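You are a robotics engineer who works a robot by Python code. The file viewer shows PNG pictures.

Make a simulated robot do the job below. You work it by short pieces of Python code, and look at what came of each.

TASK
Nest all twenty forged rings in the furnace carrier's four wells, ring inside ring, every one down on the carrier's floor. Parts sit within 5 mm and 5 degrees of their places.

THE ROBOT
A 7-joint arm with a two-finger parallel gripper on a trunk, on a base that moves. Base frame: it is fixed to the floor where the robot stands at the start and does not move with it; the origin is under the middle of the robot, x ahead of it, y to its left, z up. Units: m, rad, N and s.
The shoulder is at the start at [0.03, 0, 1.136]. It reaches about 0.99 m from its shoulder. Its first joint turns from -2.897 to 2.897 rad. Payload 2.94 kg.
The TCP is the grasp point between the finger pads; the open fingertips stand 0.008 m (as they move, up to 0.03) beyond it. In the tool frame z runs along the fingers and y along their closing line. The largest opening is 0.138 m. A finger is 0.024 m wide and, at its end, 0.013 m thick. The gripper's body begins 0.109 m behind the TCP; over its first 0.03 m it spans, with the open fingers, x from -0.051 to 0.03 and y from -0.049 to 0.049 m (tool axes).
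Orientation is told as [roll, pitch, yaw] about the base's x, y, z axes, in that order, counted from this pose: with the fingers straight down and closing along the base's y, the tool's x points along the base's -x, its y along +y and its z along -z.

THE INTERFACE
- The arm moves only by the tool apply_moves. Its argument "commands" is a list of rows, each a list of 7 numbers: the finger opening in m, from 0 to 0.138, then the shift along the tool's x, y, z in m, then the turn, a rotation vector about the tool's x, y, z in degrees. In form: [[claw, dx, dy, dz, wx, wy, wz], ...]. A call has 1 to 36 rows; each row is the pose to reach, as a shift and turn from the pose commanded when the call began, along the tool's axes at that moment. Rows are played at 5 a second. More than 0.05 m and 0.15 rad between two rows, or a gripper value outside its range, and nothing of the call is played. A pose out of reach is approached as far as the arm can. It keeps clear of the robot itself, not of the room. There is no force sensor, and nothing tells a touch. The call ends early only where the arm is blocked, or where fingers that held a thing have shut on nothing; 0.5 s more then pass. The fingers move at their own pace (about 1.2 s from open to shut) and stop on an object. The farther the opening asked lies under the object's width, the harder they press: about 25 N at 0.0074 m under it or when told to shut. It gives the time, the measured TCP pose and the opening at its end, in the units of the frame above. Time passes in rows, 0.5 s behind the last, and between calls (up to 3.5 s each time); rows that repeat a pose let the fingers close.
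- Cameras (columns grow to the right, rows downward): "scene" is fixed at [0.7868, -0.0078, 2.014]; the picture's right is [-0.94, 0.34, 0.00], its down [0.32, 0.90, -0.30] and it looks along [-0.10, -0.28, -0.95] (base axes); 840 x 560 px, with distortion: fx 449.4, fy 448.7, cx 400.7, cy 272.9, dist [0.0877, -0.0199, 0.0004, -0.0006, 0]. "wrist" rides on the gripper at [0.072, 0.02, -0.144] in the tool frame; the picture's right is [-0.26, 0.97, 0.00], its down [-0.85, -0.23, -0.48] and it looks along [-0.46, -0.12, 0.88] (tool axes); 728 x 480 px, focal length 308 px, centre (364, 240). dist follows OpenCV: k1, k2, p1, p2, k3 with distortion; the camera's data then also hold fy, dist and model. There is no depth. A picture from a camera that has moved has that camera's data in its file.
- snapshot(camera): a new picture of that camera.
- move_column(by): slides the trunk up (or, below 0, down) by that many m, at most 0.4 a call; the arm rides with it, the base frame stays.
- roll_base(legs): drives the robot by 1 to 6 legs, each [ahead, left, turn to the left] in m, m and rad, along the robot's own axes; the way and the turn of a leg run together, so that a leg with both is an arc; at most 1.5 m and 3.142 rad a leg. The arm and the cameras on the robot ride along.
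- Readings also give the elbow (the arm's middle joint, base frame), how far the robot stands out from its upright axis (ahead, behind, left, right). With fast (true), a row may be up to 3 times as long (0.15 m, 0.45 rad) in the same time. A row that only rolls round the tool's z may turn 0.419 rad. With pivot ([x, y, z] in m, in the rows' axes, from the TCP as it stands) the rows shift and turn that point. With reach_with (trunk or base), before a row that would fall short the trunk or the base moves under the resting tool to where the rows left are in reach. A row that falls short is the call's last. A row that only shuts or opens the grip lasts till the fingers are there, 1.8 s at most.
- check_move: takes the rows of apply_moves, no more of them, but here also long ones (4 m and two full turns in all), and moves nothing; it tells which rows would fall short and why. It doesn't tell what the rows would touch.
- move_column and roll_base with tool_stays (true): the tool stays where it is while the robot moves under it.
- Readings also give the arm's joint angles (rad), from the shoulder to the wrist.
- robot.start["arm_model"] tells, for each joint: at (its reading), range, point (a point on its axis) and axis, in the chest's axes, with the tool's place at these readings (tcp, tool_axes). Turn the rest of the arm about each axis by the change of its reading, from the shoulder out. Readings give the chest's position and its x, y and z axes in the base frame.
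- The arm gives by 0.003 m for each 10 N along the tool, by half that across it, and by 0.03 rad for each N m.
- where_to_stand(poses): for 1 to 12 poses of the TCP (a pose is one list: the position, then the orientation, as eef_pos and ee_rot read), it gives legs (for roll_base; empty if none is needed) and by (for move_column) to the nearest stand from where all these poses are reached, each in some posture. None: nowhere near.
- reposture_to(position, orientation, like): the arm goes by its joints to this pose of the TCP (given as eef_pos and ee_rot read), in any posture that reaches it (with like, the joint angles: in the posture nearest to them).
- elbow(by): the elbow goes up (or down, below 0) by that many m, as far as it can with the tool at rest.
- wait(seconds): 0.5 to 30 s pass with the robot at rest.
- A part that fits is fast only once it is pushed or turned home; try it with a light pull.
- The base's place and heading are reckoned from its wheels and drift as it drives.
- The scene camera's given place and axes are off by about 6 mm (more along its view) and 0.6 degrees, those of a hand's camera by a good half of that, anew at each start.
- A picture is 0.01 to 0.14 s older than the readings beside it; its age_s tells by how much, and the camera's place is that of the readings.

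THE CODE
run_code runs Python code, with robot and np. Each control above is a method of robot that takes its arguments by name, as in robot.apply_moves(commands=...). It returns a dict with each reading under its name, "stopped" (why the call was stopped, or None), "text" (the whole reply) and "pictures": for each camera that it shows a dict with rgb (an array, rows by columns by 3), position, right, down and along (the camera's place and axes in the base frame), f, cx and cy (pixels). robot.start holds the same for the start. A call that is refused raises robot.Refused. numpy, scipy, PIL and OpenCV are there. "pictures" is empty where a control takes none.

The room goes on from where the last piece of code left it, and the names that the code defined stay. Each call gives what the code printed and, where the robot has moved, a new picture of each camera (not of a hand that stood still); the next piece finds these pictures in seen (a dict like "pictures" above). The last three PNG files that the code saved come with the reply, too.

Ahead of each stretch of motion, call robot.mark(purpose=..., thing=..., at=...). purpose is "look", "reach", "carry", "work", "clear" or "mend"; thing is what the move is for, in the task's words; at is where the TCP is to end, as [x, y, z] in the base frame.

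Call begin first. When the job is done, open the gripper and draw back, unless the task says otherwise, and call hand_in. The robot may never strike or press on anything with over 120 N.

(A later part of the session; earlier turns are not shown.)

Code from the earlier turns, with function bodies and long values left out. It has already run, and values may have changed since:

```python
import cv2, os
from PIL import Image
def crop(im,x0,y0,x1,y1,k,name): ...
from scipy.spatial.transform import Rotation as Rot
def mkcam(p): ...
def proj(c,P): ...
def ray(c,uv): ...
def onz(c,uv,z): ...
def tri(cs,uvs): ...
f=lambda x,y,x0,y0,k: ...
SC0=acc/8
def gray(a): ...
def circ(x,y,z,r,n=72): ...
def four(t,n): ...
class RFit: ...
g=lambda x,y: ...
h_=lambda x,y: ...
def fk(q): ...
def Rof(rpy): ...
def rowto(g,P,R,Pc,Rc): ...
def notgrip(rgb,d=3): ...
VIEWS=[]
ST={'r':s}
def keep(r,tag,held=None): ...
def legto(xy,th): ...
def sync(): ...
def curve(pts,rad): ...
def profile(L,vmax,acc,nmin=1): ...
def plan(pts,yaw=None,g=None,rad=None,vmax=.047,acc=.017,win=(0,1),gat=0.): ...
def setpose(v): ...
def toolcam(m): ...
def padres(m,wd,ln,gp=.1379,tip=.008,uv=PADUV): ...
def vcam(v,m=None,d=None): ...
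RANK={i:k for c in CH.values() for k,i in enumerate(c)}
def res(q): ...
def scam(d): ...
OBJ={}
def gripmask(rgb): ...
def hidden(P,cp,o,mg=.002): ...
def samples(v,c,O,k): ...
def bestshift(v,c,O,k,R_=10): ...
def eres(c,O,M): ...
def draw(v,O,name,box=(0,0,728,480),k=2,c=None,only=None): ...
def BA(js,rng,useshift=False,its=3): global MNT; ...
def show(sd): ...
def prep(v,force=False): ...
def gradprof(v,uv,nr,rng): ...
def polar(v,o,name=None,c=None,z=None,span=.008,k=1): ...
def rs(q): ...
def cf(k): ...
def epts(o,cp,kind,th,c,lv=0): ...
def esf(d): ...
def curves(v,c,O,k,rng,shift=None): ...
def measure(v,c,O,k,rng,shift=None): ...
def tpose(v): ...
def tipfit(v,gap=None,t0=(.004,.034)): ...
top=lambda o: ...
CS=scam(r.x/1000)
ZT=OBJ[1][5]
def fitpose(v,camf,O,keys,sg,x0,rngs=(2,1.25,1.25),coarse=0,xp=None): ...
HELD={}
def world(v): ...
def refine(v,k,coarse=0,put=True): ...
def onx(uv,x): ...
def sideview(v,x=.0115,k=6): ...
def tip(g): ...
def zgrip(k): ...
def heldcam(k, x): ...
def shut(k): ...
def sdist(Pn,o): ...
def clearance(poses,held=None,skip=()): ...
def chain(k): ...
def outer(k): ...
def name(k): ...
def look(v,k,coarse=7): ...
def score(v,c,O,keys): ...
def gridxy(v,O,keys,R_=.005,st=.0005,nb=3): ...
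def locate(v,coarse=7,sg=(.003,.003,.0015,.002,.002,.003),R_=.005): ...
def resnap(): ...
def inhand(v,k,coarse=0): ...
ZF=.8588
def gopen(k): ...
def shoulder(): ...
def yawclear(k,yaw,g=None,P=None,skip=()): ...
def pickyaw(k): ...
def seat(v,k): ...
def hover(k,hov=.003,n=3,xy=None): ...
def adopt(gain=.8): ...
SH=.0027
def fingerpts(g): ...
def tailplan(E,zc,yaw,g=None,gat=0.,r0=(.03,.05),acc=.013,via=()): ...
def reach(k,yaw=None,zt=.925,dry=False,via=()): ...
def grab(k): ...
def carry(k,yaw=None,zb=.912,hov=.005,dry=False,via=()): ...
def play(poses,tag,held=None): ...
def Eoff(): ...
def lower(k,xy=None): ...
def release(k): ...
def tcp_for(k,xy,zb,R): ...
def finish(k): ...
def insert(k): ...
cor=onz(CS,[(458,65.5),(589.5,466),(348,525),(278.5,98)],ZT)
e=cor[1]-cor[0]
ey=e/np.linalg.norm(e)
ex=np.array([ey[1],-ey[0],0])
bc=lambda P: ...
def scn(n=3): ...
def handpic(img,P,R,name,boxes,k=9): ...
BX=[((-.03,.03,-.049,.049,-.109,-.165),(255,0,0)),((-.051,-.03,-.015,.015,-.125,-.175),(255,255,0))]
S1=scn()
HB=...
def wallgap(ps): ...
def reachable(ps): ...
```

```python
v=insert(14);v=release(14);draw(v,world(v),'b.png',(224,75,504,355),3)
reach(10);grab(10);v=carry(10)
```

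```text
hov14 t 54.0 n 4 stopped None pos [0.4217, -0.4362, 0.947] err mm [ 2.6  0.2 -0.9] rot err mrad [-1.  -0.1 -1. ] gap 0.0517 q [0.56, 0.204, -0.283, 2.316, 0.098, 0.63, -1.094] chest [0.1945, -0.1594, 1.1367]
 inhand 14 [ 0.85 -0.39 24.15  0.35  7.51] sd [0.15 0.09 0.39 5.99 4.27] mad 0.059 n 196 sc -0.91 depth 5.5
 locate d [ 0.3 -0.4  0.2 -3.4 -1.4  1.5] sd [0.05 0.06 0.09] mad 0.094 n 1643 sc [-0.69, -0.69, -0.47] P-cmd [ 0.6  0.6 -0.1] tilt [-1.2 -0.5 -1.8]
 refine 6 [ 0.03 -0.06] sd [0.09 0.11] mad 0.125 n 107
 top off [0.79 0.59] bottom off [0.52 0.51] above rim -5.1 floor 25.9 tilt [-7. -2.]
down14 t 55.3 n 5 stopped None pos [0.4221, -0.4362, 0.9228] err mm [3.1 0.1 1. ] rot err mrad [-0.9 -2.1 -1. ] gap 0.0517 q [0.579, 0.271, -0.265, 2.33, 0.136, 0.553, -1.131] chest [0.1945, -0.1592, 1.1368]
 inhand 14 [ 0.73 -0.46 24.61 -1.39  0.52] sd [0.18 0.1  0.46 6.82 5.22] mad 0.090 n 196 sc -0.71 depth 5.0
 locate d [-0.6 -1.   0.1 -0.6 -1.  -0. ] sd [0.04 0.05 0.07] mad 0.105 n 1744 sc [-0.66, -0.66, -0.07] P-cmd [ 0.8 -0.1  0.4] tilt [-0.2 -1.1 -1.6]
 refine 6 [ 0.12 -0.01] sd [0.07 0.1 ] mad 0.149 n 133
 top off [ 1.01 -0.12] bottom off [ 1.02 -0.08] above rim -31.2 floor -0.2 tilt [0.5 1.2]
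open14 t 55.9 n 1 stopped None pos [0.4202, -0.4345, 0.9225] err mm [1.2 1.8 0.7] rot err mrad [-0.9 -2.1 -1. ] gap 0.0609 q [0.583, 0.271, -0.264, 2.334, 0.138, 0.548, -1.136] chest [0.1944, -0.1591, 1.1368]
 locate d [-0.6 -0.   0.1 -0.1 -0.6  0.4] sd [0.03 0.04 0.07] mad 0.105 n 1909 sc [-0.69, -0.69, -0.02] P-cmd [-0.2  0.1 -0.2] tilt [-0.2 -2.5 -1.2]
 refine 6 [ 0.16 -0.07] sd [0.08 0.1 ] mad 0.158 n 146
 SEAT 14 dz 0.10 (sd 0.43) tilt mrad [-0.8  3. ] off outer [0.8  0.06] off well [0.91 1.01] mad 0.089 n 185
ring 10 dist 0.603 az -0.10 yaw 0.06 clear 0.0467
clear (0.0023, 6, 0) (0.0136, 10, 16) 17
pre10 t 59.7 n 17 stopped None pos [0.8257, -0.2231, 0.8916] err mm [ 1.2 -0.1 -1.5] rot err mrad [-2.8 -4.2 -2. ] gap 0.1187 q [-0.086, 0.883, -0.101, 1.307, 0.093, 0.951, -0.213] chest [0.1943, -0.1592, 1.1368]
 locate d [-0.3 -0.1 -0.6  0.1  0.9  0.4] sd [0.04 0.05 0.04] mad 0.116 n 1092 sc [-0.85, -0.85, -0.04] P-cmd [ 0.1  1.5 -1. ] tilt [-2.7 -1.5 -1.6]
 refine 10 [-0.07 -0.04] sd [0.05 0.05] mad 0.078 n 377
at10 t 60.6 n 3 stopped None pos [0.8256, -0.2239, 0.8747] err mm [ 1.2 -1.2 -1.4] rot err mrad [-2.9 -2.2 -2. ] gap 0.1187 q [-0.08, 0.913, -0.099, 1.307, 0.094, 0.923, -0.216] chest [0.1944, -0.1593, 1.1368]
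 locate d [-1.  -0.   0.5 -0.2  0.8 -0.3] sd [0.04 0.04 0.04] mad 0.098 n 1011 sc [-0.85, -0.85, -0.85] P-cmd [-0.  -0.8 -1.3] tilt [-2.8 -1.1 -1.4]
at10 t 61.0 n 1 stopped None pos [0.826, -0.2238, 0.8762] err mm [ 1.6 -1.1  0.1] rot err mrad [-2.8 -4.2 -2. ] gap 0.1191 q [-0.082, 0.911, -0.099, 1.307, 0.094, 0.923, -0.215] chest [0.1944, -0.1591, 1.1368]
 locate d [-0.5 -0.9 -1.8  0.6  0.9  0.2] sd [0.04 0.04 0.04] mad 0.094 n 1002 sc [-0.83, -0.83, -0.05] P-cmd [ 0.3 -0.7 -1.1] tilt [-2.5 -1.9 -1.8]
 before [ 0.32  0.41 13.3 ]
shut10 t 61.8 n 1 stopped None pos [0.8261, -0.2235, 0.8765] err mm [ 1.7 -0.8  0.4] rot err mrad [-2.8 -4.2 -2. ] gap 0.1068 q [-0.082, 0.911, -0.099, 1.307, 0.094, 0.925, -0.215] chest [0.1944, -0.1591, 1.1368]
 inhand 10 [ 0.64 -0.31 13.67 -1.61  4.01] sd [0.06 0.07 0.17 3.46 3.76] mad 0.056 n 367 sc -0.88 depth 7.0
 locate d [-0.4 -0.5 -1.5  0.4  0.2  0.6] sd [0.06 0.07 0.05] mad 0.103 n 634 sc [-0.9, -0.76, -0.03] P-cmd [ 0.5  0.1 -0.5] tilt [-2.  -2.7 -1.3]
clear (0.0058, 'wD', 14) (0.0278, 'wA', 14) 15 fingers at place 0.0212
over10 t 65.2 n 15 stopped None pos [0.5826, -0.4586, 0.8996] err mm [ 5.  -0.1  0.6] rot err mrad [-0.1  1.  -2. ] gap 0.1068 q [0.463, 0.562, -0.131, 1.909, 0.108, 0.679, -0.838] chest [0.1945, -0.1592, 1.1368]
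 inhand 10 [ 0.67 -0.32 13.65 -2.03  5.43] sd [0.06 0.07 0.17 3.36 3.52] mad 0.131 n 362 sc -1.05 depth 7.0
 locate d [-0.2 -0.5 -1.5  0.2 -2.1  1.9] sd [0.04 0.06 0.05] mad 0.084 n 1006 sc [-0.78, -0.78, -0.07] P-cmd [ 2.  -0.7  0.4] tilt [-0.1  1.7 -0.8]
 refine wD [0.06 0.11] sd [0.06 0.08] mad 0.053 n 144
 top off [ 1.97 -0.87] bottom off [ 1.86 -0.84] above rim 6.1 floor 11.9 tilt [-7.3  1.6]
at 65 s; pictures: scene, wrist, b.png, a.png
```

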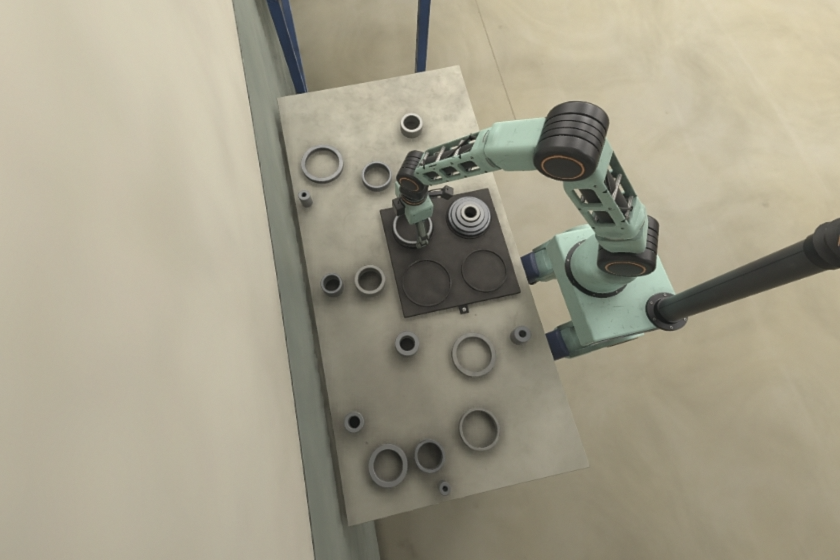

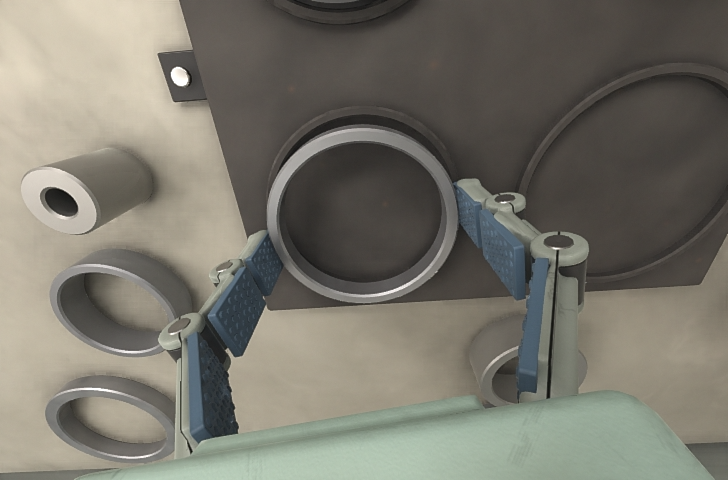

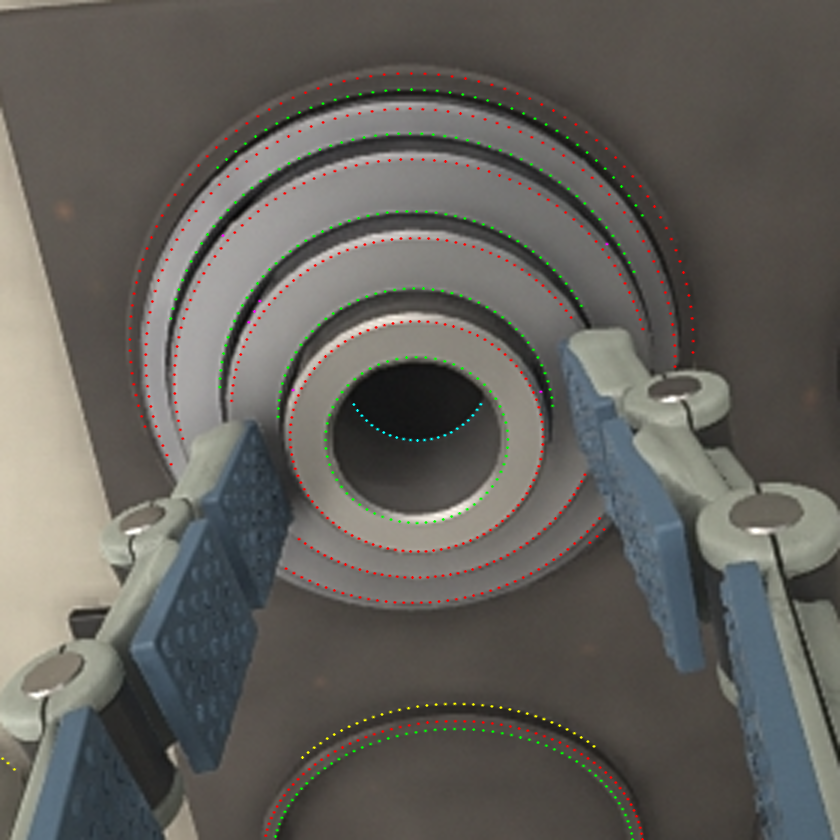

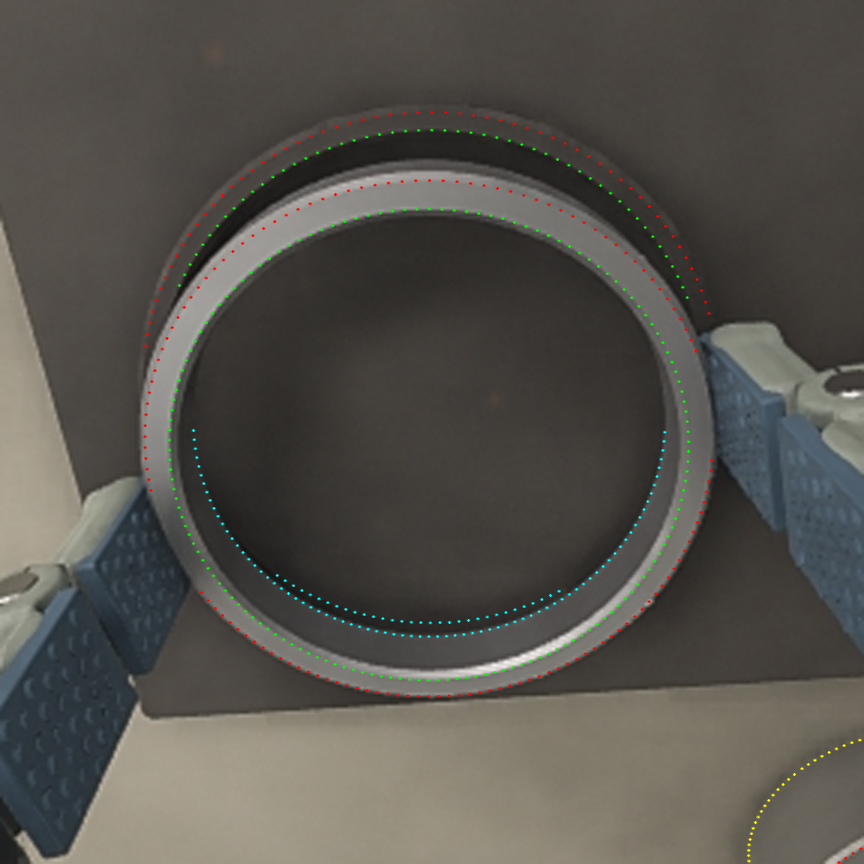

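```python
def grab(k):
    adopt(.6);o=OBJ[k];off=ST['R']@np.array([0,.0003,0]);z=zgrip(k)-(.0008 if RANK[k]==0 else .0002)
    E=np.array([o[0]+off[0],o[1]+off[1],z]);d=ST['P'][2]-z
    v=play([(ST['g'],E+[0,0,d*u],ST['R']) for u in(.6,.15,0)],'at%d'%k);P,R=locate(v);e=P-E
    assert np.abs(e).max()<.003
    if e[2]>.0012 or e[2]<-.0018:
        adopt(.7);v=play([(ST['g'],E,ST['R'])],'at%d'%k);locate(v)
    v=shut(k);locate(v);assert abs(v['gap']-2*o[2])<.002;return v
def insert(k):
    v=VIEWS[-1];t=OBJ[outer(k)];e=np.linalg.norm(v['B'][:2]-v['xy'])
    if e>(.0011 if RANK[k]==0 else .0015):
        adopt(.7);v=hover(k,.0012,2)
        assert np.linalg.norm(v['B'][:2]-v['xy'])<.0015
    adopt(.5);ab=v['B'][2]-t[4]-t[5]
    v=hover(k,-.0058 if RANK[k]==0 else -.005,4 if ab>.003 else 3)
    ax=(v['B']-v['T'])/OBJ[k][4]
    assert v['B'][2]-t[4]-t[5]+np.linalg.norm(ax[:2])*OBJ[k][2]<-.003,'not entered'
    if RANK[k]>0: v=finish(k)
    return v
v=insert(10);v=release(10);draw(v,world(v),'b.png',(224,75,504,355),3)
reach(18);grab(18);v=carry(18)
```

```text
hov10 t 65.7 n 2 stopped None pos [0.5795, -0.4567, 0.8948] err mm [1.7 1.7 0.3] rot err mrad [-2.1  0.9 -2. ] gap 0.1068 q [0.466, 0.565, -0.131, 1.918, 0.11, 0.665, -0.841] chest [0.1945, -0.1593, 1.1368]
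 inhand 10 [ 0.66 -0.32 13.66 -1.99  4.9 ] sd [0.06 0.07 0.17 3.35 3.5 ] mad 0.123 n 362 sc -1.08 depth 7.0
 locate d [ 0.4 -0.2  0.1  0.1 -0.1  1.3] sd [0.03 0.07 0.05] mad 0.088 n 954 sc [-0.81, -0.81, -0.07] P-cmd [-0.   0.1  1.3] tilt [-0.9  0.9 -0.8]
 refine wD [0.05 0.08] sd [0.06 0.1 ] mad 0.047 n 106
 top off [0.04 0.02] bottom off [-0.05  0.03] above rim 2.5 floor 8.4 tilt [-5.9  0.8]
hov10 t 66.5 n 3 stopped None pos [0.5771, -0.4583, 0.8889] err mm [-0.6  0.1  1.4] rot err mrad [ 0.1 -1.  -2. ] gap 0.1068 q [0.471, 0.579, -0.126, 1.922, 0.113, 0.649, -0.848] chest [0.1946, -0.1592, 1.1368]
 inhand 10 [ 0.65 -0.31 13.68 -0.97  5.15] sd [0.06 0.07 0.17 3.3  3.47] mad 0.095 n 362 sc -1.09 depth 7.0
 locate d [-1.4  0.7 -1.4 -1.4  0.   2. ] sd [0.03 0.06 0.05] mad 0.084 n 943 sc [-0.86, -0.86, -0.48] P-cmd [-0.8 -0.1  1.2] tilt [-0.9  1.3 -0.1]
 refine wD [0.02 0.08] sd [0.05 0.08] mad 0.036 n 106
 top off [-0.76 -0.09] bottom off [-0.86 -0.09] above rim -4.7 floor 1.2 tilt [-6.5 -0.2]
open10 t 67.1 n 1 stopped None pos [0.5796, -0.4575, 0.8876] err mm [1.9 0.9 0.1] rot err mrad [ 0.1 -1.  -2. ] gap 0.1151 q [0.473, 0.581, -0.126, 1.922, 0.115, 0.646, -0.848] chest [0.1944, -0.1592, 1.1368]
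 locate d [-0.8 -0.8 -0.7 -1.  -0.7 -0.9] sd [0.03 0.04 0.04] mad 0.121 n 1290 sc [-0.84, -0.84, -0.07] P-cmd [-1.1 -0.7  0.1] tilt [-0.1 -0.7 -1.1]
 refine wD [-0.01  0.22] sd [0.05 0.08] mad 0.044 n 115
 SEAT 10 dz 0.13 (sd 0.16) tilt mrad [-2.5  0.5] off outer [-0.74 -0.25] off well [-0.75 -0.04] mad 0.079 n 381
ring 18 dist 0.670 az 0.38 yaw 0.06 clear 0.0314
clear (0.0042, 10, 0) (0.0127, 18, 19) 20
pre18 t 71.4 n 20 stopped None pos [0.8461, 0.0893, 0.9047] err mm [ 0.9  1.7 -0.2] rot err mrad [ 0.1 -1.  -2. ] gap 0.1045 q [-0.522, 1.086, -0.044, 0.866, 0.042, 1.192, 0.307] chest [0.1926, -0.1579, 1.1372]
 locate d [ 0.6  1.4 -0.3  0.2 -1.3 -0.3] sd [0.06 0.07 0.13] mad 0.098 n 596 sc [-0.9, -0.9, -0.9] P-cmd [0.2 2.6 0.2] tilt [-0.4 -0.4 -1.6]
 refine 18 [-0.13 -0.02] sd [0.05 0.05] mad 0.089 n 340
at18 t 72.4 n 3 stopped None pos [0.8445, 0.0871, 0.8873] err mm [-0.6 -0.8 -1.4] rot err mrad [ 0.1 -1.  -2. ] gap 0.1045 q [-0.52, 1.1, -0.042, 0.888, 0.042, 1.154, 0.304] chest [0.1927, -0.1578, 1.1372]
 locate d [ 0.1  0.5 -0.9 -1.2 -1.   0.4] sd [0.04 0.05 0.11] mad 0.067 n 590 sc [-0.97, -0.97, -0.05] P-cmd [-0.8 -0.6 -1.6] tilt [ 1.3  0.5 -1.9]
 before [-0.82  0.19 17.3 ]
shut18 t 73.2 n 1 stopped None pos [0.8444, 0.0872, 0.8877] err mm [-0.7 -0.7 -1. ] rot err mrad [ 0.1 -1.  -2. ] gap 0.092 q [-0.518, 1.098, -0.042, 0.89, 0.042, 1.154, 0.304] chest [0.1926, -0.1578, 1.1372]
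 inhand 18 [-0.97 -0.27 17.71  2.37 -0.28] sd [0.07 0.07 0.21 4.03 4.27] mad 0.048 n 345 sc -0.95 depth 6.7
 locate d [-0.1  0.5 -0.5 -2.1 -1.5  0.1] sd [0.05 0.07 0.2 ] mad 0.103 n 263 sc [-1.13, -1.13, -1.13] P-cmd [-1.1 -0.5 -0.8] tilt [ 1.4 -0.6 -1.7]
clear (0.0057, 10, 19) (0.0185, 19, 2) 20 fingers at place 0.0305
over18 t 78.2 n 20 stopped None pos [0.5744, -0.4587, 0.9218] err mm [-0.8 -0.1  1.6] rot err mrad [ 0.1 -1.  -2. ] gap 0.092 q [0.44, 0.511, -0.169, 1.92, 0.126, 0.721, -0.862] chest [0.1932, -0.1591, 1.1369]
 inhand 18 [-0.9  -0.28 17.64  1.7   2.83] sd [0.08 0.07 0.22 4.   3.98] mad 0.083 n 345 sc -1.0 depth 6.8
 locate d [-0.  -0.1 -0.9  0.6 -1.4  1.3] sd [0.05 0.06 0.04] mad 0.093 n 1213 sc [-0.71, -0.71, -0.04] P-cmd [-1.1  0.1  0.6] tilt [ 0.2 -0.2 -0.5]
 refine 10 [-0.04 -0.16] sd [0.08 0.11] mad 0.111 n 104
 top off [-1.14  0.25] bottom off [-1.19  0.21] above rim 6.4 floor 21.4 tilt [-2.5 -1.7]
at 78 s; pictures: scene, wrist, b.png, a.png
```

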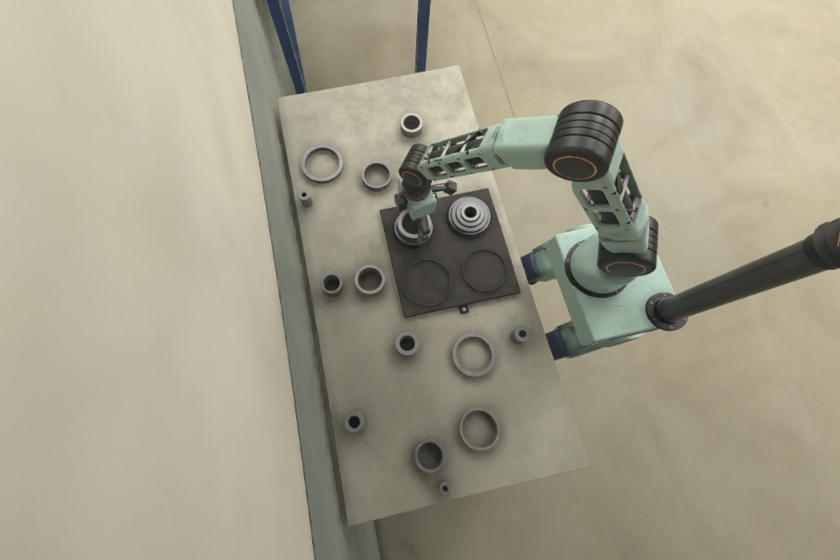

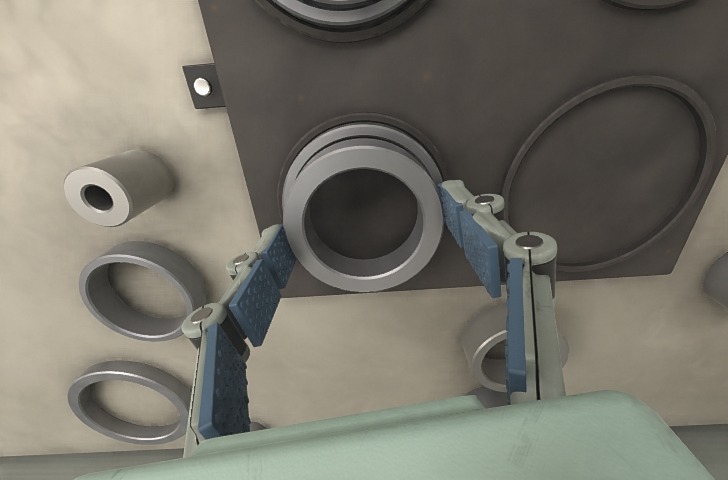

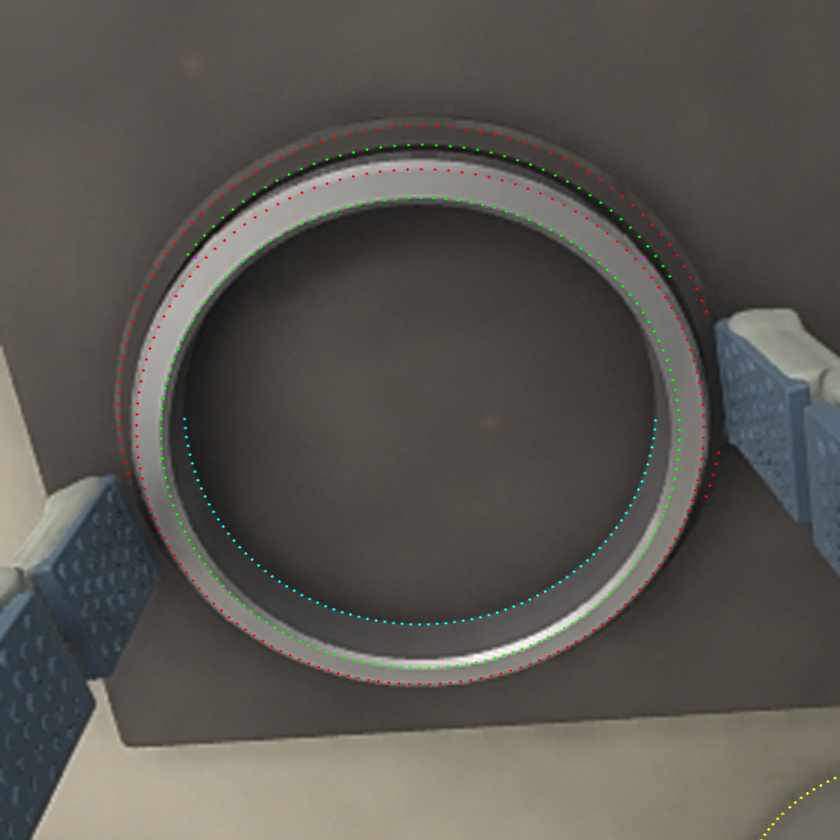

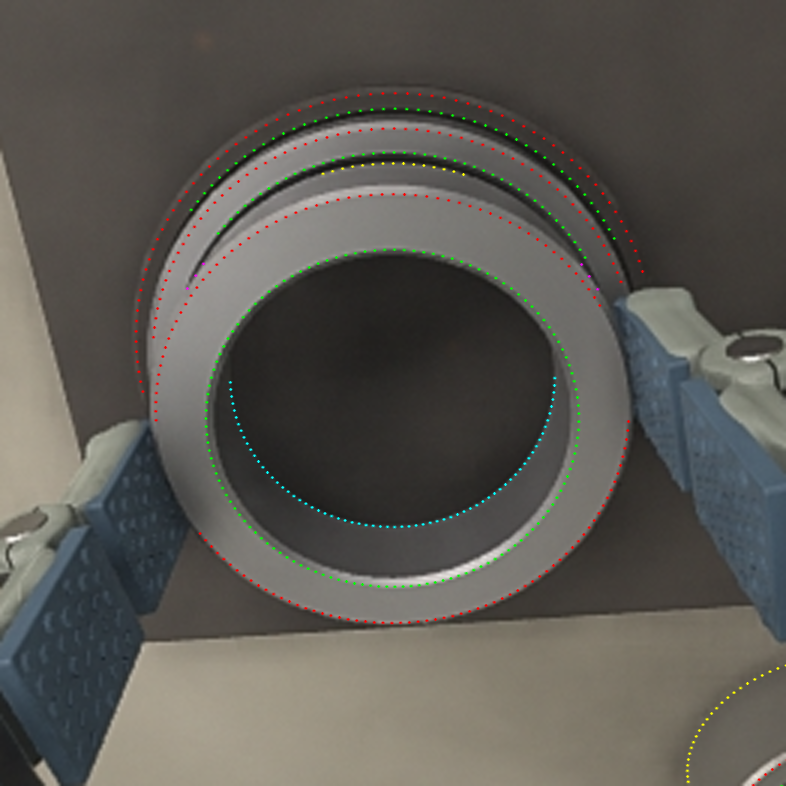

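```python
v=insert(18);v=release(18);draw(v,world(v),'b.png',(224,75,504,355),3)
reach(1);grab(1);v=carry(1)
```

```text
hov18 t 79.3 n 4 stopped None pos [0.5777, -0.458, 0.9097] err mm [2.4 0.7 0.3] rot err mrad [ 0.1 -1.  -2. ] gap 0.092 q [0.442, 0.536, -0.164, 1.92, 0.131, 0.695, -0.862] chest [0.1934, -0.1592, 1.1369]
 inhand 18 [-0.92 -0.28 17.69  1.48  1.6 ] sd [0.08 0.07 0.22 3.96 4.05] mad 0.092 n 346 sc -1.02 depth 6.7
 locate d [-0.9  0.5 -0.7 -0.1 -1.2  0.3] sd [0.04 0.06 0.04] mad 0.101 n 1215 sc [-0.76, -0.76, -0.15] P-cmd [ 0.3  0.6 -0.2] tilt [ 0.3 -0.2 -0.6]
 refine 10 [ 0.   -0.15] sd [0.07 0.09] mad 0.203 n 119
 top off [0.31 0.71] bottom off [0.28 0.69] above rim -5.2 floor 9.8 tilt [-1.3 -1.2]
down18 t 80.3 n 3 stopped None pos [0.5765, -0.4586, 0.9018] err mm [1.2 0.1 1.2] rot err mrad [ 2.1 -0.9 -2. ] gap 0.092 q [0.449, 0.553, -0.161, 1.922, 0.134, 0.679, -0.869] chest [0.1932, -0.159, 1.1369]
 inhand 18 [-0.99 -0.29 17.94  3.79 -1.5 ] sd [0.09 0.07 0.24 4.2  4.32] mad 0.106 n 344 sc -0.84 depth 6.5
 locate d [ 0.1 -0.7  0.3 -0.3 -0.1  1.3] sd [0.03 0.06 0.05] mad 0.092 n 1196 sc [-0.75, -0.75, -0.31] P-cmd [-0.4 -0.7  0.6] tilt [ 1.   0.1 -0.7]
 refine 10 [ 0.07 -0.23] sd [0.06 0.09] mad 0.223 n 120
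 top off [-0.38 -0.54] bottom off [-0.34 -0.6 ] above rim -13.6 floor 1.4 tilt [ 1.6 -2.7]
open18 t 81.0 n 1 stopped None pos [0.5759, -0.4588, 0.9016] err mm [ 0.6 -0.1  1. ] rot err mrad [ 2.1 -0.9 -2. ] gap 0.1003 q [0.45, 0.553, -0.159, 1.923, 0.134, 0.675, -0.871] chest [0.193, -0.1589, 1.1369]
 locate d [-1.1 -0.1 -0.1  0.4 -1.   1.1] sd [0.03 0.04 0.04] mad 0.100 n 1502 sc [-0.78, -0.78, -0.04] P-cmd [-1.1 -0.7  0.3] tilt [ 1.  -0.8 -0.7]
 refine 10 [ 0.12 -0.28] sd [0.06 0.08] mad 0.207 n 143
 SEAT 18 dz 0.14 (sd 0.22) tilt mrad [-2.1  3. ] off outer [-0.54 -0.42] off well [-1.17 -0.73] mad 0.092 n 352
ring 1 dist 0.657 az -1.19 yaw 0.06 clear 0.1024
clear (0.0036, 18, 0) (0.0115, 1, 13) 14
pre1 t 84.1 n 14 stopped None pos [0.466, -0.7729, 0.9169] err mm [1.1 0.7 0. ] rot err mrad [ 0.1 -1.  -2. ] gap 0.0784 q [0.995, 1.019, -0.169, 0.969, 0.159, 1.164, -1.328] chest [0.193, -0.1589, 1.1369]
 locate d [-0.2 -0.8 -0.4 -0.4 -0.2  2.4] sd [0.09 0.09 0.19] mad 0.070 n 577 sc [-0.91, -0.91, -0.03] P-cmd [-1.2 -1.2  0.3] tilt [ 0.4 -1.  -0.3]
 refine 1 [-0.    0.01] sd [0.06 0.06] mad 0.048 n 272
at1 t 85.0 n 3 stopped None pos [0.467, -0.7738, 0.9013] err mm [ 2.1 -0.5  0.6] rot err mrad [ 0.1 -1.  -2. ] gap 0.0784 q [0.995, 1.035, -0.168, 0.984, 0.159, 1.133, -1.328] chest [0.193, -0.1589, 1.1369]
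 locate d [-0.6 -1.5 -0.3 -0.6 -0.4 -0.1] sd [0.08 0.07 0.16] mad 0.083 n 617 sc [-0.9, -0.9, -0.03] P-cmd [-0.7 -0.4  0.3] tilt [ 0.6 -0.9 -0.4]
 before [-0.75  0.09 23.25]
shut1 t 85.8 n 1 stopped None pos [0.4671, -0.7736, 0.9015] err mm [ 2.2 -0.3  0.8] rot err mrad [ 2.1 -0.9 -2. ] gap 0.067 q [0.993, 1.035, -0.168, 0.984, 0.159, 1.133, -1.328] chest [0.193, -0.1588, 1.1369]
 inhand 1 [-0.7  -0.38 23.26  0.65 -1.  ] sd [0.11 0.08 0.29 4.95 4.85] mad 0.063 n 270 sc -0.94 depth 5.2
 locate d [-0.4 -1.3 -0.8 -0.9 -0.5  0.3] sd [0.34 0.4  0.44] mad 0.088 n 331 sc [-0.85, -0.85, -0.85] P-cmd [-0.4  0.   0.1] tilt [ 0.4 -1.   0.3]
clear (0.0057, 18, 14) (0.0183, 4, 8) 15 fingers at place 0.0456
over1 t 89.3 n 15 stopped None pos [0.5749, -0.4579, 0.9412] err mm [-0.2  1.3 -0.6] rot err mrad [ 2.1 -0.9 -2. ] gap 0.067 q [0.447, 0.473, -0.161, 1.909, 0.106, 0.768, -0.846] chest [0.1931, -0.159, 1.1372]
 inhand 1 [-0.54 -0.35 22.9   3.65  5.87] sd [0.11 0.08 0.28 5.17 4.33] mad 0.115 n 270 sc -0.93 depth 5.5
 locate d [-0.2 -1.5  0.3  0.3 -0.4  1.5] sd [0.06 0.06 0.05] mad 0.086 n 1455 sc [-0.7, -0.7, -0.27] P-cmd [-1.1  1.4 -0.2] tilt [ 1.3 -0.6 -0.3]
 refine 18 [-0.08 -0.1 ] sd [0.1  0.12] mad 0.118 n 118
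 top off [-1.16  1.53] bottom off [-1.32  1.45] above rim 5.9 floor 28.9 tilt [-5.  -2.7]
at 89 s; pictures: scene, wrist, b.png, a.png
```

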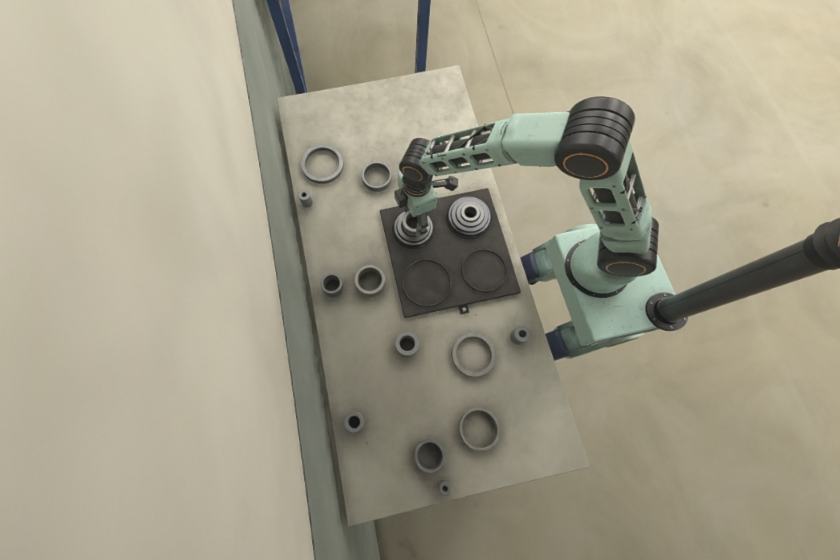

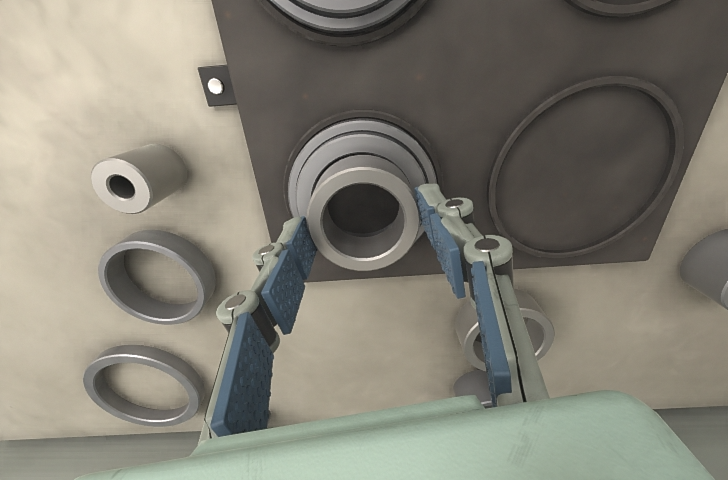

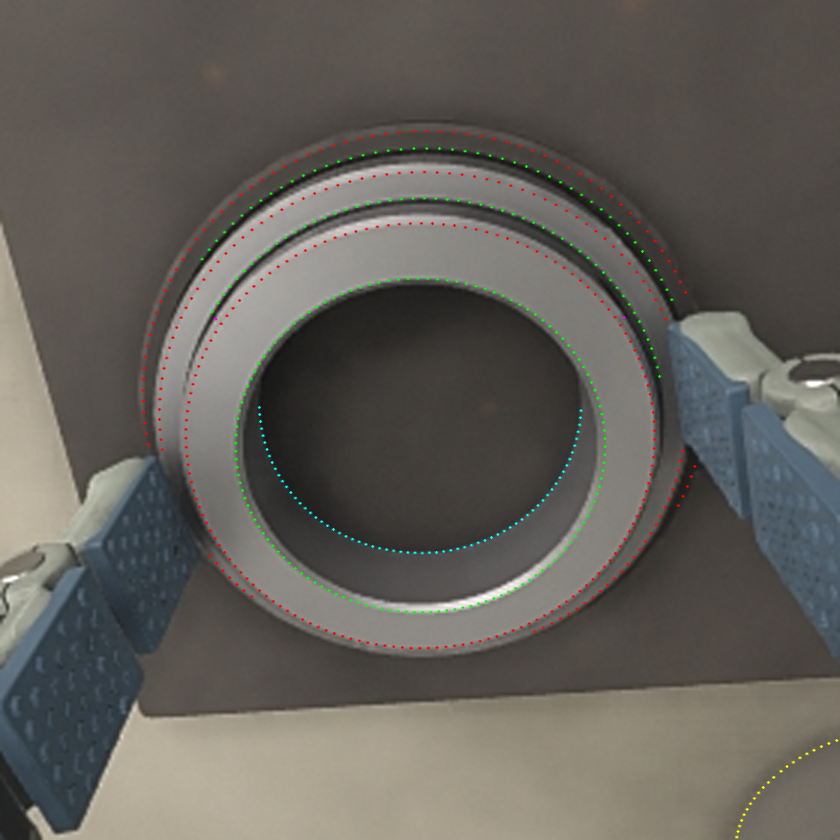

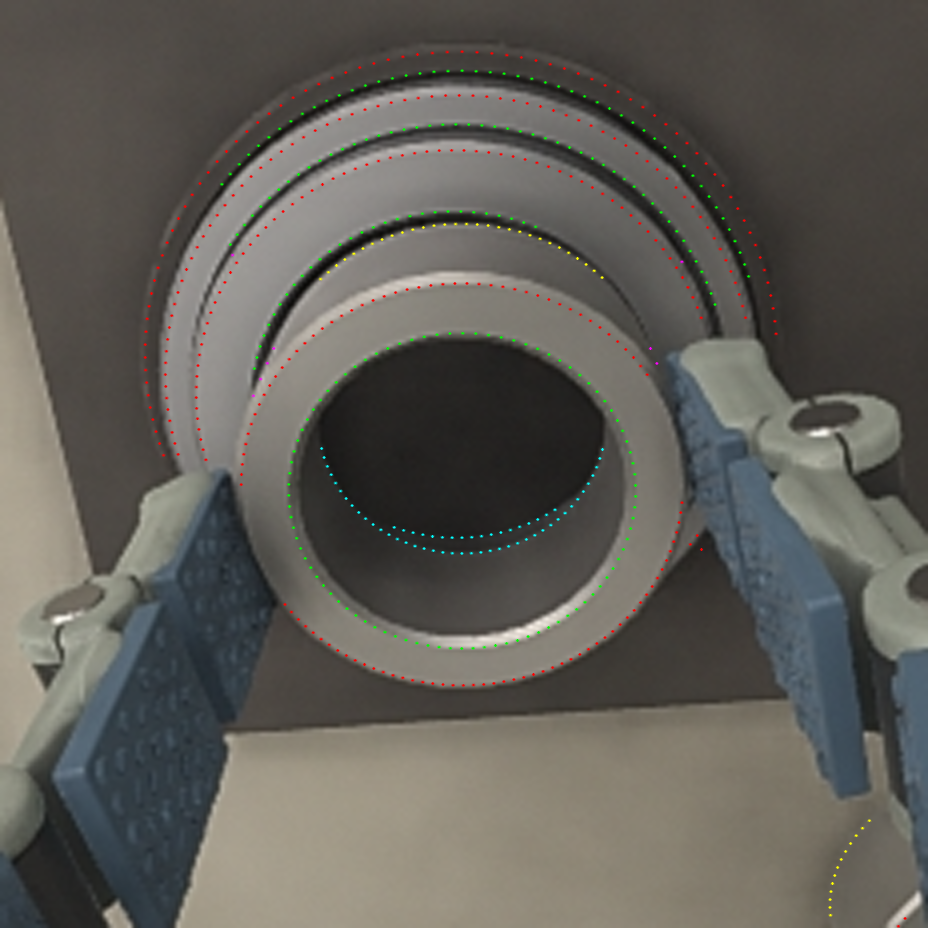

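```python
def finish(k):
    v=VIEWS[-1];t=OBJ[outer(k)];adopt(.4)
    dep=tip(2*OBJ[k][2]-.001)+SH-HELD[k][2];to=max(0,dep-.008)-.0003
    xy=(t[:2]+v['xy'])/2;d=OBJ['w'+chain(k)][:2]-xy;xy=xy+d*min(1,.0005/np.linalg.norm(d))
    E=tcp_for(k,xy,ZF+to,tpose(v)[1]);z0=ST['P'][2];H=z0-E[2]
    v=play([(ST['g'],np.r_[E[:2],z0-H*u],ST['R']) for u in profile(H,.011,.0055)],'down%d'%k,k);return look(v,k)
v=insert(1);v=release(1);draw(v,world(v),'b.png',(224,75,504,355),3)
reach(16);grab(16);v=carry(16)
```

```text
hov1 t 90.0 n 2 stopped None pos [0.5776, -0.459, 0.9373] err mm [2.3 0.3 0.4] rot err mrad [ 0.1 -1.  -2. ] gap 0.067 q [0.447, 0.485, -0.159, 1.906, 0.108, 0.759, -0.846] chest [0.1933, -0.159, 1.1372]
 inhand 1 [-0.52 -0.34 22.84  1.7   6.86] sd [0.1  0.08 0.27 4.92 4.09] mad 0.090 n 269 sc -1.02 depth 5.6
 locate d [-0.3 -0.6 -1.5 -1.2 -1.7  1.3] sd [0.06 0.06 0.05] mad 0.089 n 1443 sc [-0.69, -0.69, -0.29] P-cmd [ 0.3  0.1 -0.2] tilt [ 1.2 -0.8 -0.3]
 refine 18 [-0.07 -0.08] sd [0.09 0.11] mad 0.088 n 129
 top off [0.45 0.22] bottom off [0.27 0.19] above rim 1.0 floor 24.0 tilt [-5.9 -1. ]
hov1 t 91.0 n 3 stopped None pos [0.5757, -0.4604, 0.9315] err mm [ 0.4 -1.1  0.9] rot err mrad [ 2.2 -3.9  0. ] gap 0.067 q [0.454, 0.494, -0.155, 1.911, 0.112, 0.744, -0.853] chest [0.1932, -0.1591, 1.1372]
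 inhand 1 [-0.67 -0.4  23.28  2.92  0.33] sd [0.12 0.08 0.32 5.09 4.87] mad 0.118 n 270 sc -0.87 depth 5.1
 locate d [ 0.5 -0.5 -1.2 -0.7 -1.1 -0. ] sd [0.05 0.06 0.05] mad 0.098 n 1452 sc [-0.73, -0.73, -0.19] P-cmd [-0.8 -0.3 -0.3] tilt [ 1.5 -2.3  0.5]
 refine 18 [ 0.01 -0.09] sd [0.07 0.11] mad 0.126 n 111
 top off [-0.53 -0.3 ] bottom off [-0.47 -0.35] above rim -5.7 floor 17.3 tilt [ 2.2 -1.4]
down1 t 92.2 n 4 stopped None pos [0.5767, -0.4603, 0.9128] err mm [ 1.3 -1.3  0. ] rot err mrad [1.  0.1 1. ] gap 0.067 q [0.456, 0.529, -0.15, 1.916, 0.117, 0.705, -0.857] chest [0.1931, -0.1589, 1.1372]
 inhand 1 [-0.66 -0.42 23.46  2.   -1.04] sd [0.13 0.08 0.34 5.2  4.88] mad 0.087 n 269 sc -0.8 depth 5.0
 locate d [-0.2 -0.  -0.3 -0.2 -1.7  1. ] sd [0.04 0.05 0.04] mad 0.100 n 1471 sc [-0.74, -0.74, -0.03] P-cmd [ 0.4 -0.5  0.4] tilt [ 0.6 -0.6  0.7]
 refine 18 [-0.02 -0.07] sd [0.07 0.1 ] mad 0.155 n 154
 top off [ 0.71 -0.2 ] bottom off [ 0.77 -0.24] above rim -23.1 floor -0.1 tilt [ 1.8 -1.4]
open1 t 92.7 n 1 stopped None pos [0.5767, -0.4606, 0.9128] err mm [ 1.3 -1.6  0. ] rot err mrad [1.  0.1 0. ] gap 0.0765 q [0.456, 0.531, -0.15, 1.915, 0.117, 0.705, -0.855] chest [0.193, -0.1589, 1.1372]
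 locate d [-0.3  0.1 -0.2 -0.5 -1.3  1. ] sd [0.04 0.04 0.04] mad 0.127 n 1729 sc [-0.66, -0.66, -0.04] P-cmd [ 0.3 -0.8  0.5] tilt [-0.2 -0.3  0.3]
 refine 18 [ 0.06 -0.05] sd [0.07 0.09] mad 0.161 n 172
 SEAT 1 dz -0.23 (sd 0.33) tilt mrad [-1.6  1.9] off outer [ 0.45 -0.32] off well [-0.66 -1.1 ] mad 0.098 n 259
ring 16 dist 0.680 az 0.20 yaw 0.06 clear 0.1202
clear (0.003, 18, 0) (0.0106, 16, 17) 18
wall gap 0.0211
pre16 t 96.7 n 18 stopped None pos [0.8914, -0.0285, 0.9257] err mm [ 2.   1.3 -0.6] rot err mrad [ 1.1 -1.9  0. ] gap 0.059 q [-0.337, 1.1, -0.049, 0.777, 0.045, 1.267, 0.12] chest [0.193, -0.1589, 1.1372]
 locate d [ 0.2 -0.5 -0.4 -0.2 -0.2  0. ] sd [0.19 0.12 0.45] mad 0.059 n 179 sc [-0.93, -0.93, -0.0] P-cmd [-0.1  1.1 -0.3] tilt [ 0.9  0.1 -0.2]
 refine 16 [-0. -0.] sd [0.07 0.07] mad 0.060 n 179
at16 t 97.8 n 3 stopped None pos [0.8913, -0.0291, 0.9092] err mm [ 1.9  0.4 -0.9] rot err mrad [ 1.1 -1.9  0. ] gap 0.059 q [-0.335, 1.117, -0.049, 0.787, 0.045, 1.237, 0.117] chest [0.1929, -0.1589, 1.1372]
 locate d [-0.4  0.5  0.4 -0.  -0.2  0. ] sd [0.17 0.09 0.39] mad 0.044 n 192 sc [-0.93, -0.93, -0.02] P-cmd [ 0.6 -1.   0.2] tilt [ 0.7 -2.6 -2.1]
 before [ 0.61  0.68 24.54]
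shut16 t 98.3 n 1 stopped None pos [0.8913, -0.0288, 0.9094] err mm [ 1.9  0.7 -0.7] rot err mrad [ 1.1 -1.9  0. ] gap 0.0464 q [-0.335, 1.115, -0.049, 0.787, 0.045, 1.237, 0.117] chest [0.1929, -0.1589, 1.1372]
 inhand 16 [ 0.29 -0.39 24.16 -0.56  4.87] sd [0.19 0.1  0.47 6.97 5.35] mad 0.054 n 169 sc -0.92 depth 5.7
Traceback (most recent call last):
  File "code48", line 9, in <module>
    reach(16);grab(16);v=carry(16)
              ~~~~^^^^
  File "code46", line 9, in grab
    v=shut(k);locate(v);assert abs(v['gap']-2*o[2])<.002;return v
              ~~~~~~^^^
  File "code28", line 23, in locate
    for e in gridxy(v,O,keys,R_,nb=2)+[np.zeros(6)]:
             ~~~~~~^^^^^^^^^^^^^^^^^^
  File "code28", line 10, in gridxy
    Pn=np.concatenate(Ps);nr=np.concatenate(Ns)
ValueError: need at least one array to concatenate
at 98 s; pictures: scene, wrist, a.png, b.png
```

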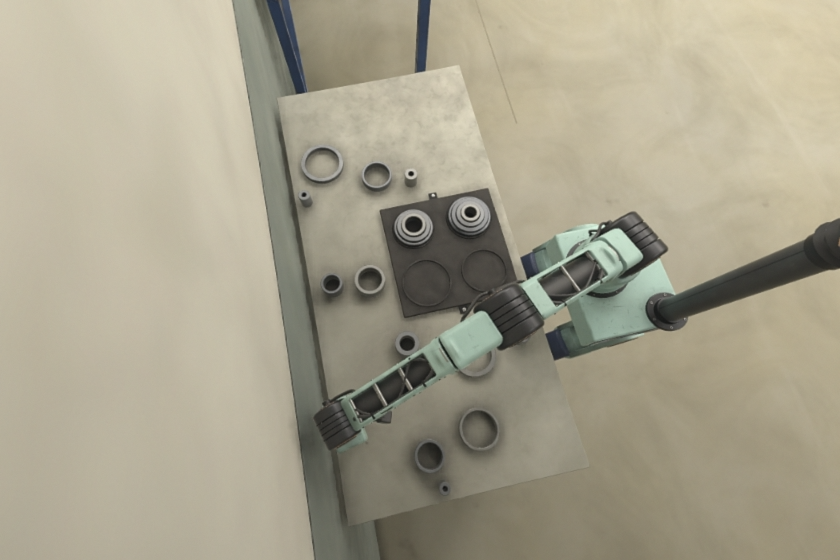

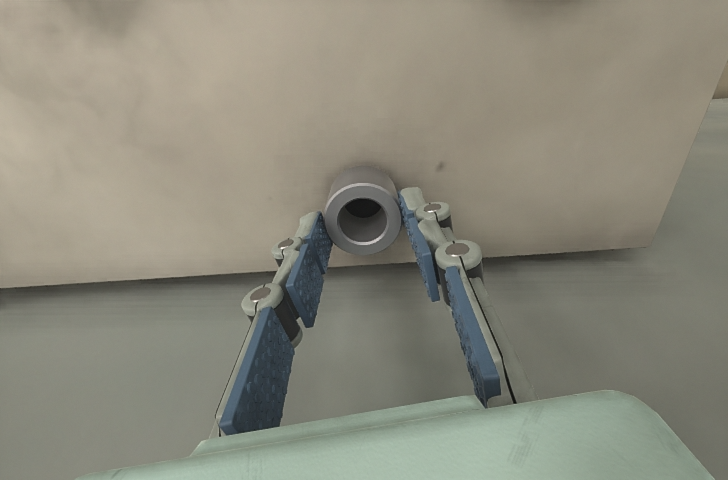

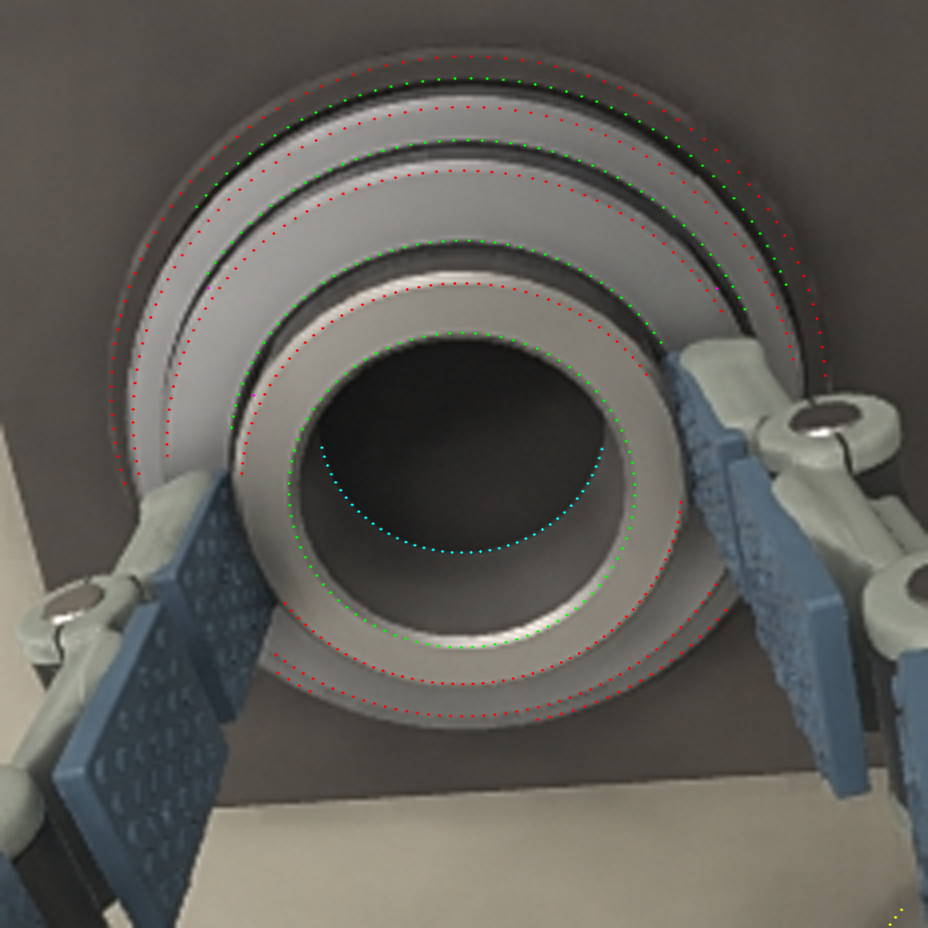

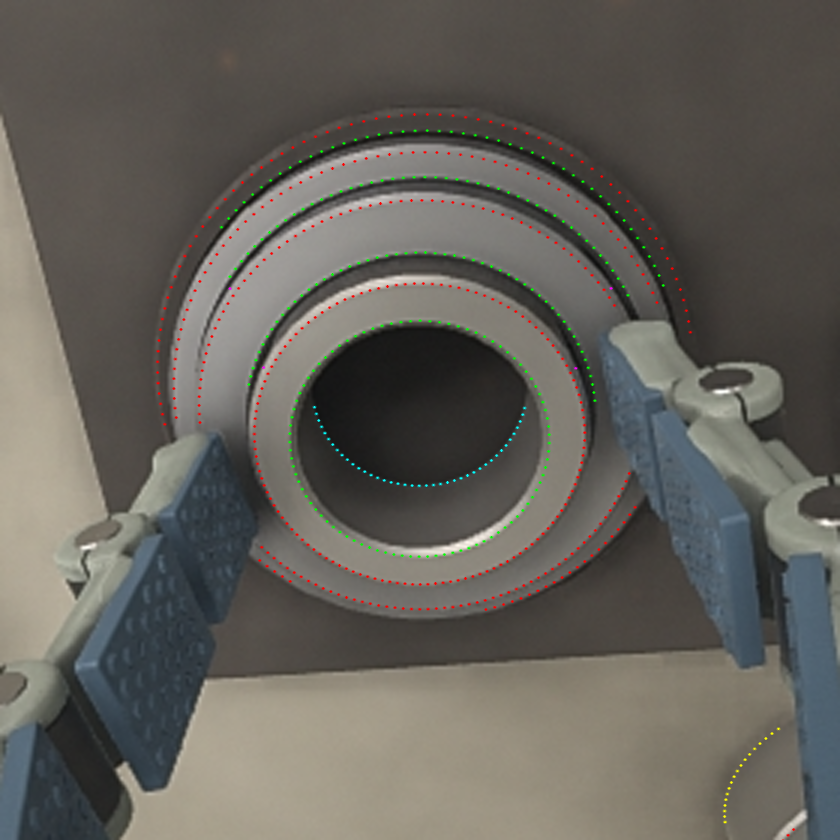

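```python
def copyloc(v,u):
    P,R=tpose(u);prep(v);v['d']=np.r_[P-v['Ps'],Rot.from_matrix(R@v['Rs'].T).as_rotvec()]
def grab(k):
    adopt(.6);o=OBJ[k];off=ST['R']@np.array([0,.0003,0]);z=zgrip(k)-(.0008 if RANK[k]==0 else .0002)
    E=np.array([o[0]+off[0],o[1]+off[1],z]);d=ST['P'][2]-z
    v=play([(ST['g'],E+[0,0,d*u],ST['R']) for u in(.6,.15,0)],'at%d'%k);P,R=locate(v);e=P-E
    assert np.abs(e).max()<.003
    if e[2]>.0012 or e[2]<-.0018:
        adopt(.7);v=play([(ST['g'],E,ST['R'])],'at%d'%k);locate(v)
    u=v;v=shut(k);copyloc(v,u);assert abs(v['gap']-2*o[2])<.002;return v
copyloc(VIEWS[-1],VIEWS[-2])
v=carry(16);v=insert(16);v=release(16);draw(v,world(v),'b.png',(224,75,504,355),3)
print(yawclear(20,.06))
v=reach(20,yaw=.06);draw(v,world(v),'a.png',(224,115,444,295),5)
```

```text
clear (0.0057, 1, 18) (0.0328, 11, 7) 19 fingers at place 0.0575
wall gap 0.0210
over16 t 100.0 n 19 stopped stopped in row 6: the held thing left the tool; the commanded pose is now the measured one pos [0.832, -0.1111, 0.9765] err mm [255.3 348.4  17.8] rot err mrad [ 1.3 -4.9 -2. ] gap 0.0351 q [-0.251, 0.785, -0.086, 1.225, 0.068, 1.131, -0.019] chest [0.1931, -0.1587, 1.1366]
time_s: 100.0
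eef_pos: [0.832, -0.1111, 0.9765]
ee_rot: [0.001, -0.005, 0.058]
finger_gap: 0.0351
joint angles: [-0.251, 0.785, -0.086, 1.225, 0.068, 1.131, -0.019]
elbow: [0.4998, -0.1306, 1.3679]
joints allow a turn about the tool's z of: [3.491, -3.316]
trunk travel left (down, up): [-0.356, 0.097]
robot x, y, heading: [0.1907, -0.1605, -0.121]
stands out: [0.681, 0.283, 0.283, 0.283]
chest position: [0.1931, -0.1587, 1.1366]
chest axes: [[0.9927, -0.1204, -0.0001], [0.1204, 0.9927, -0.0002], [0.0002, 0.0002, 1.0]]
stopped in row 6: the held thing left the tool; the commanded pose is now the measured one
 inhand 16 [  1.12   2.38  25.67  13.21 -56.53] sd [ 0.4   0.24  0.98 14.88 10.54] mad 0.017 n 145 sc -0.02 depth 4.2
 locate d [ 0.2 -0.8 -1.2  1.  -1.1  1.1] sd [0.12 0.11 0.1 ] mad 0.091 n 664 sc [-0.95, -0.95, -0.03] P-cmd [254.1 347.6  18.8] tilt [ 2.6 -3.1 -0. ]
numpy/_core/fromnumeric.py:3860: RuntimeWarning: Mean of empty slice.
  return _methods._mean(a, axis=axis, dtype=dtype,
numpy/_core/_methods.py:144: RuntimeWarning: invalid value encountered in scalar divide
  ret = ret.dtype.type(ret / rcount)
 refine 1 [0. 0.] sd [3. 3.] mad nan n 0
 top off [253.3 350.4] bottom off [255.65 350.12] above rim 23.1 floor 54.1 tilt [60.3 -7.2]
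Traceback (most recent call last):
  File "code46", line 13, in insert
    adopt(.7);v=hover(k,.0012,2)
                ~~~~~^^^^^^^^^^^
  File "code35", line 6, in hover
    v=play([(ST['g'],np.r_[E[:2],z0+(E[2]-z0)*u],ST['R']) for u in 1-(1-np.arange(1,n+1)/n)**1.5],'hov%d'%k,k);return look(v,k)
  File "code40", line 47, in play
    d=np.array(poses[-1][1])-ST['P'];v=_play(poses,tag,held);ST['abs']=ST['abs']+d;v['abs']=ST['abs'].copy();return v
                                       ~~~~~^^^^^^^^^^^^^^^^
  File "code12", line 7, in play
    r=robot.apply_moves(commands=rows)
Refused: row 1 steps farther than a row can; nothing moved
at 100 s; pictures: scene, wrist, a.png
```

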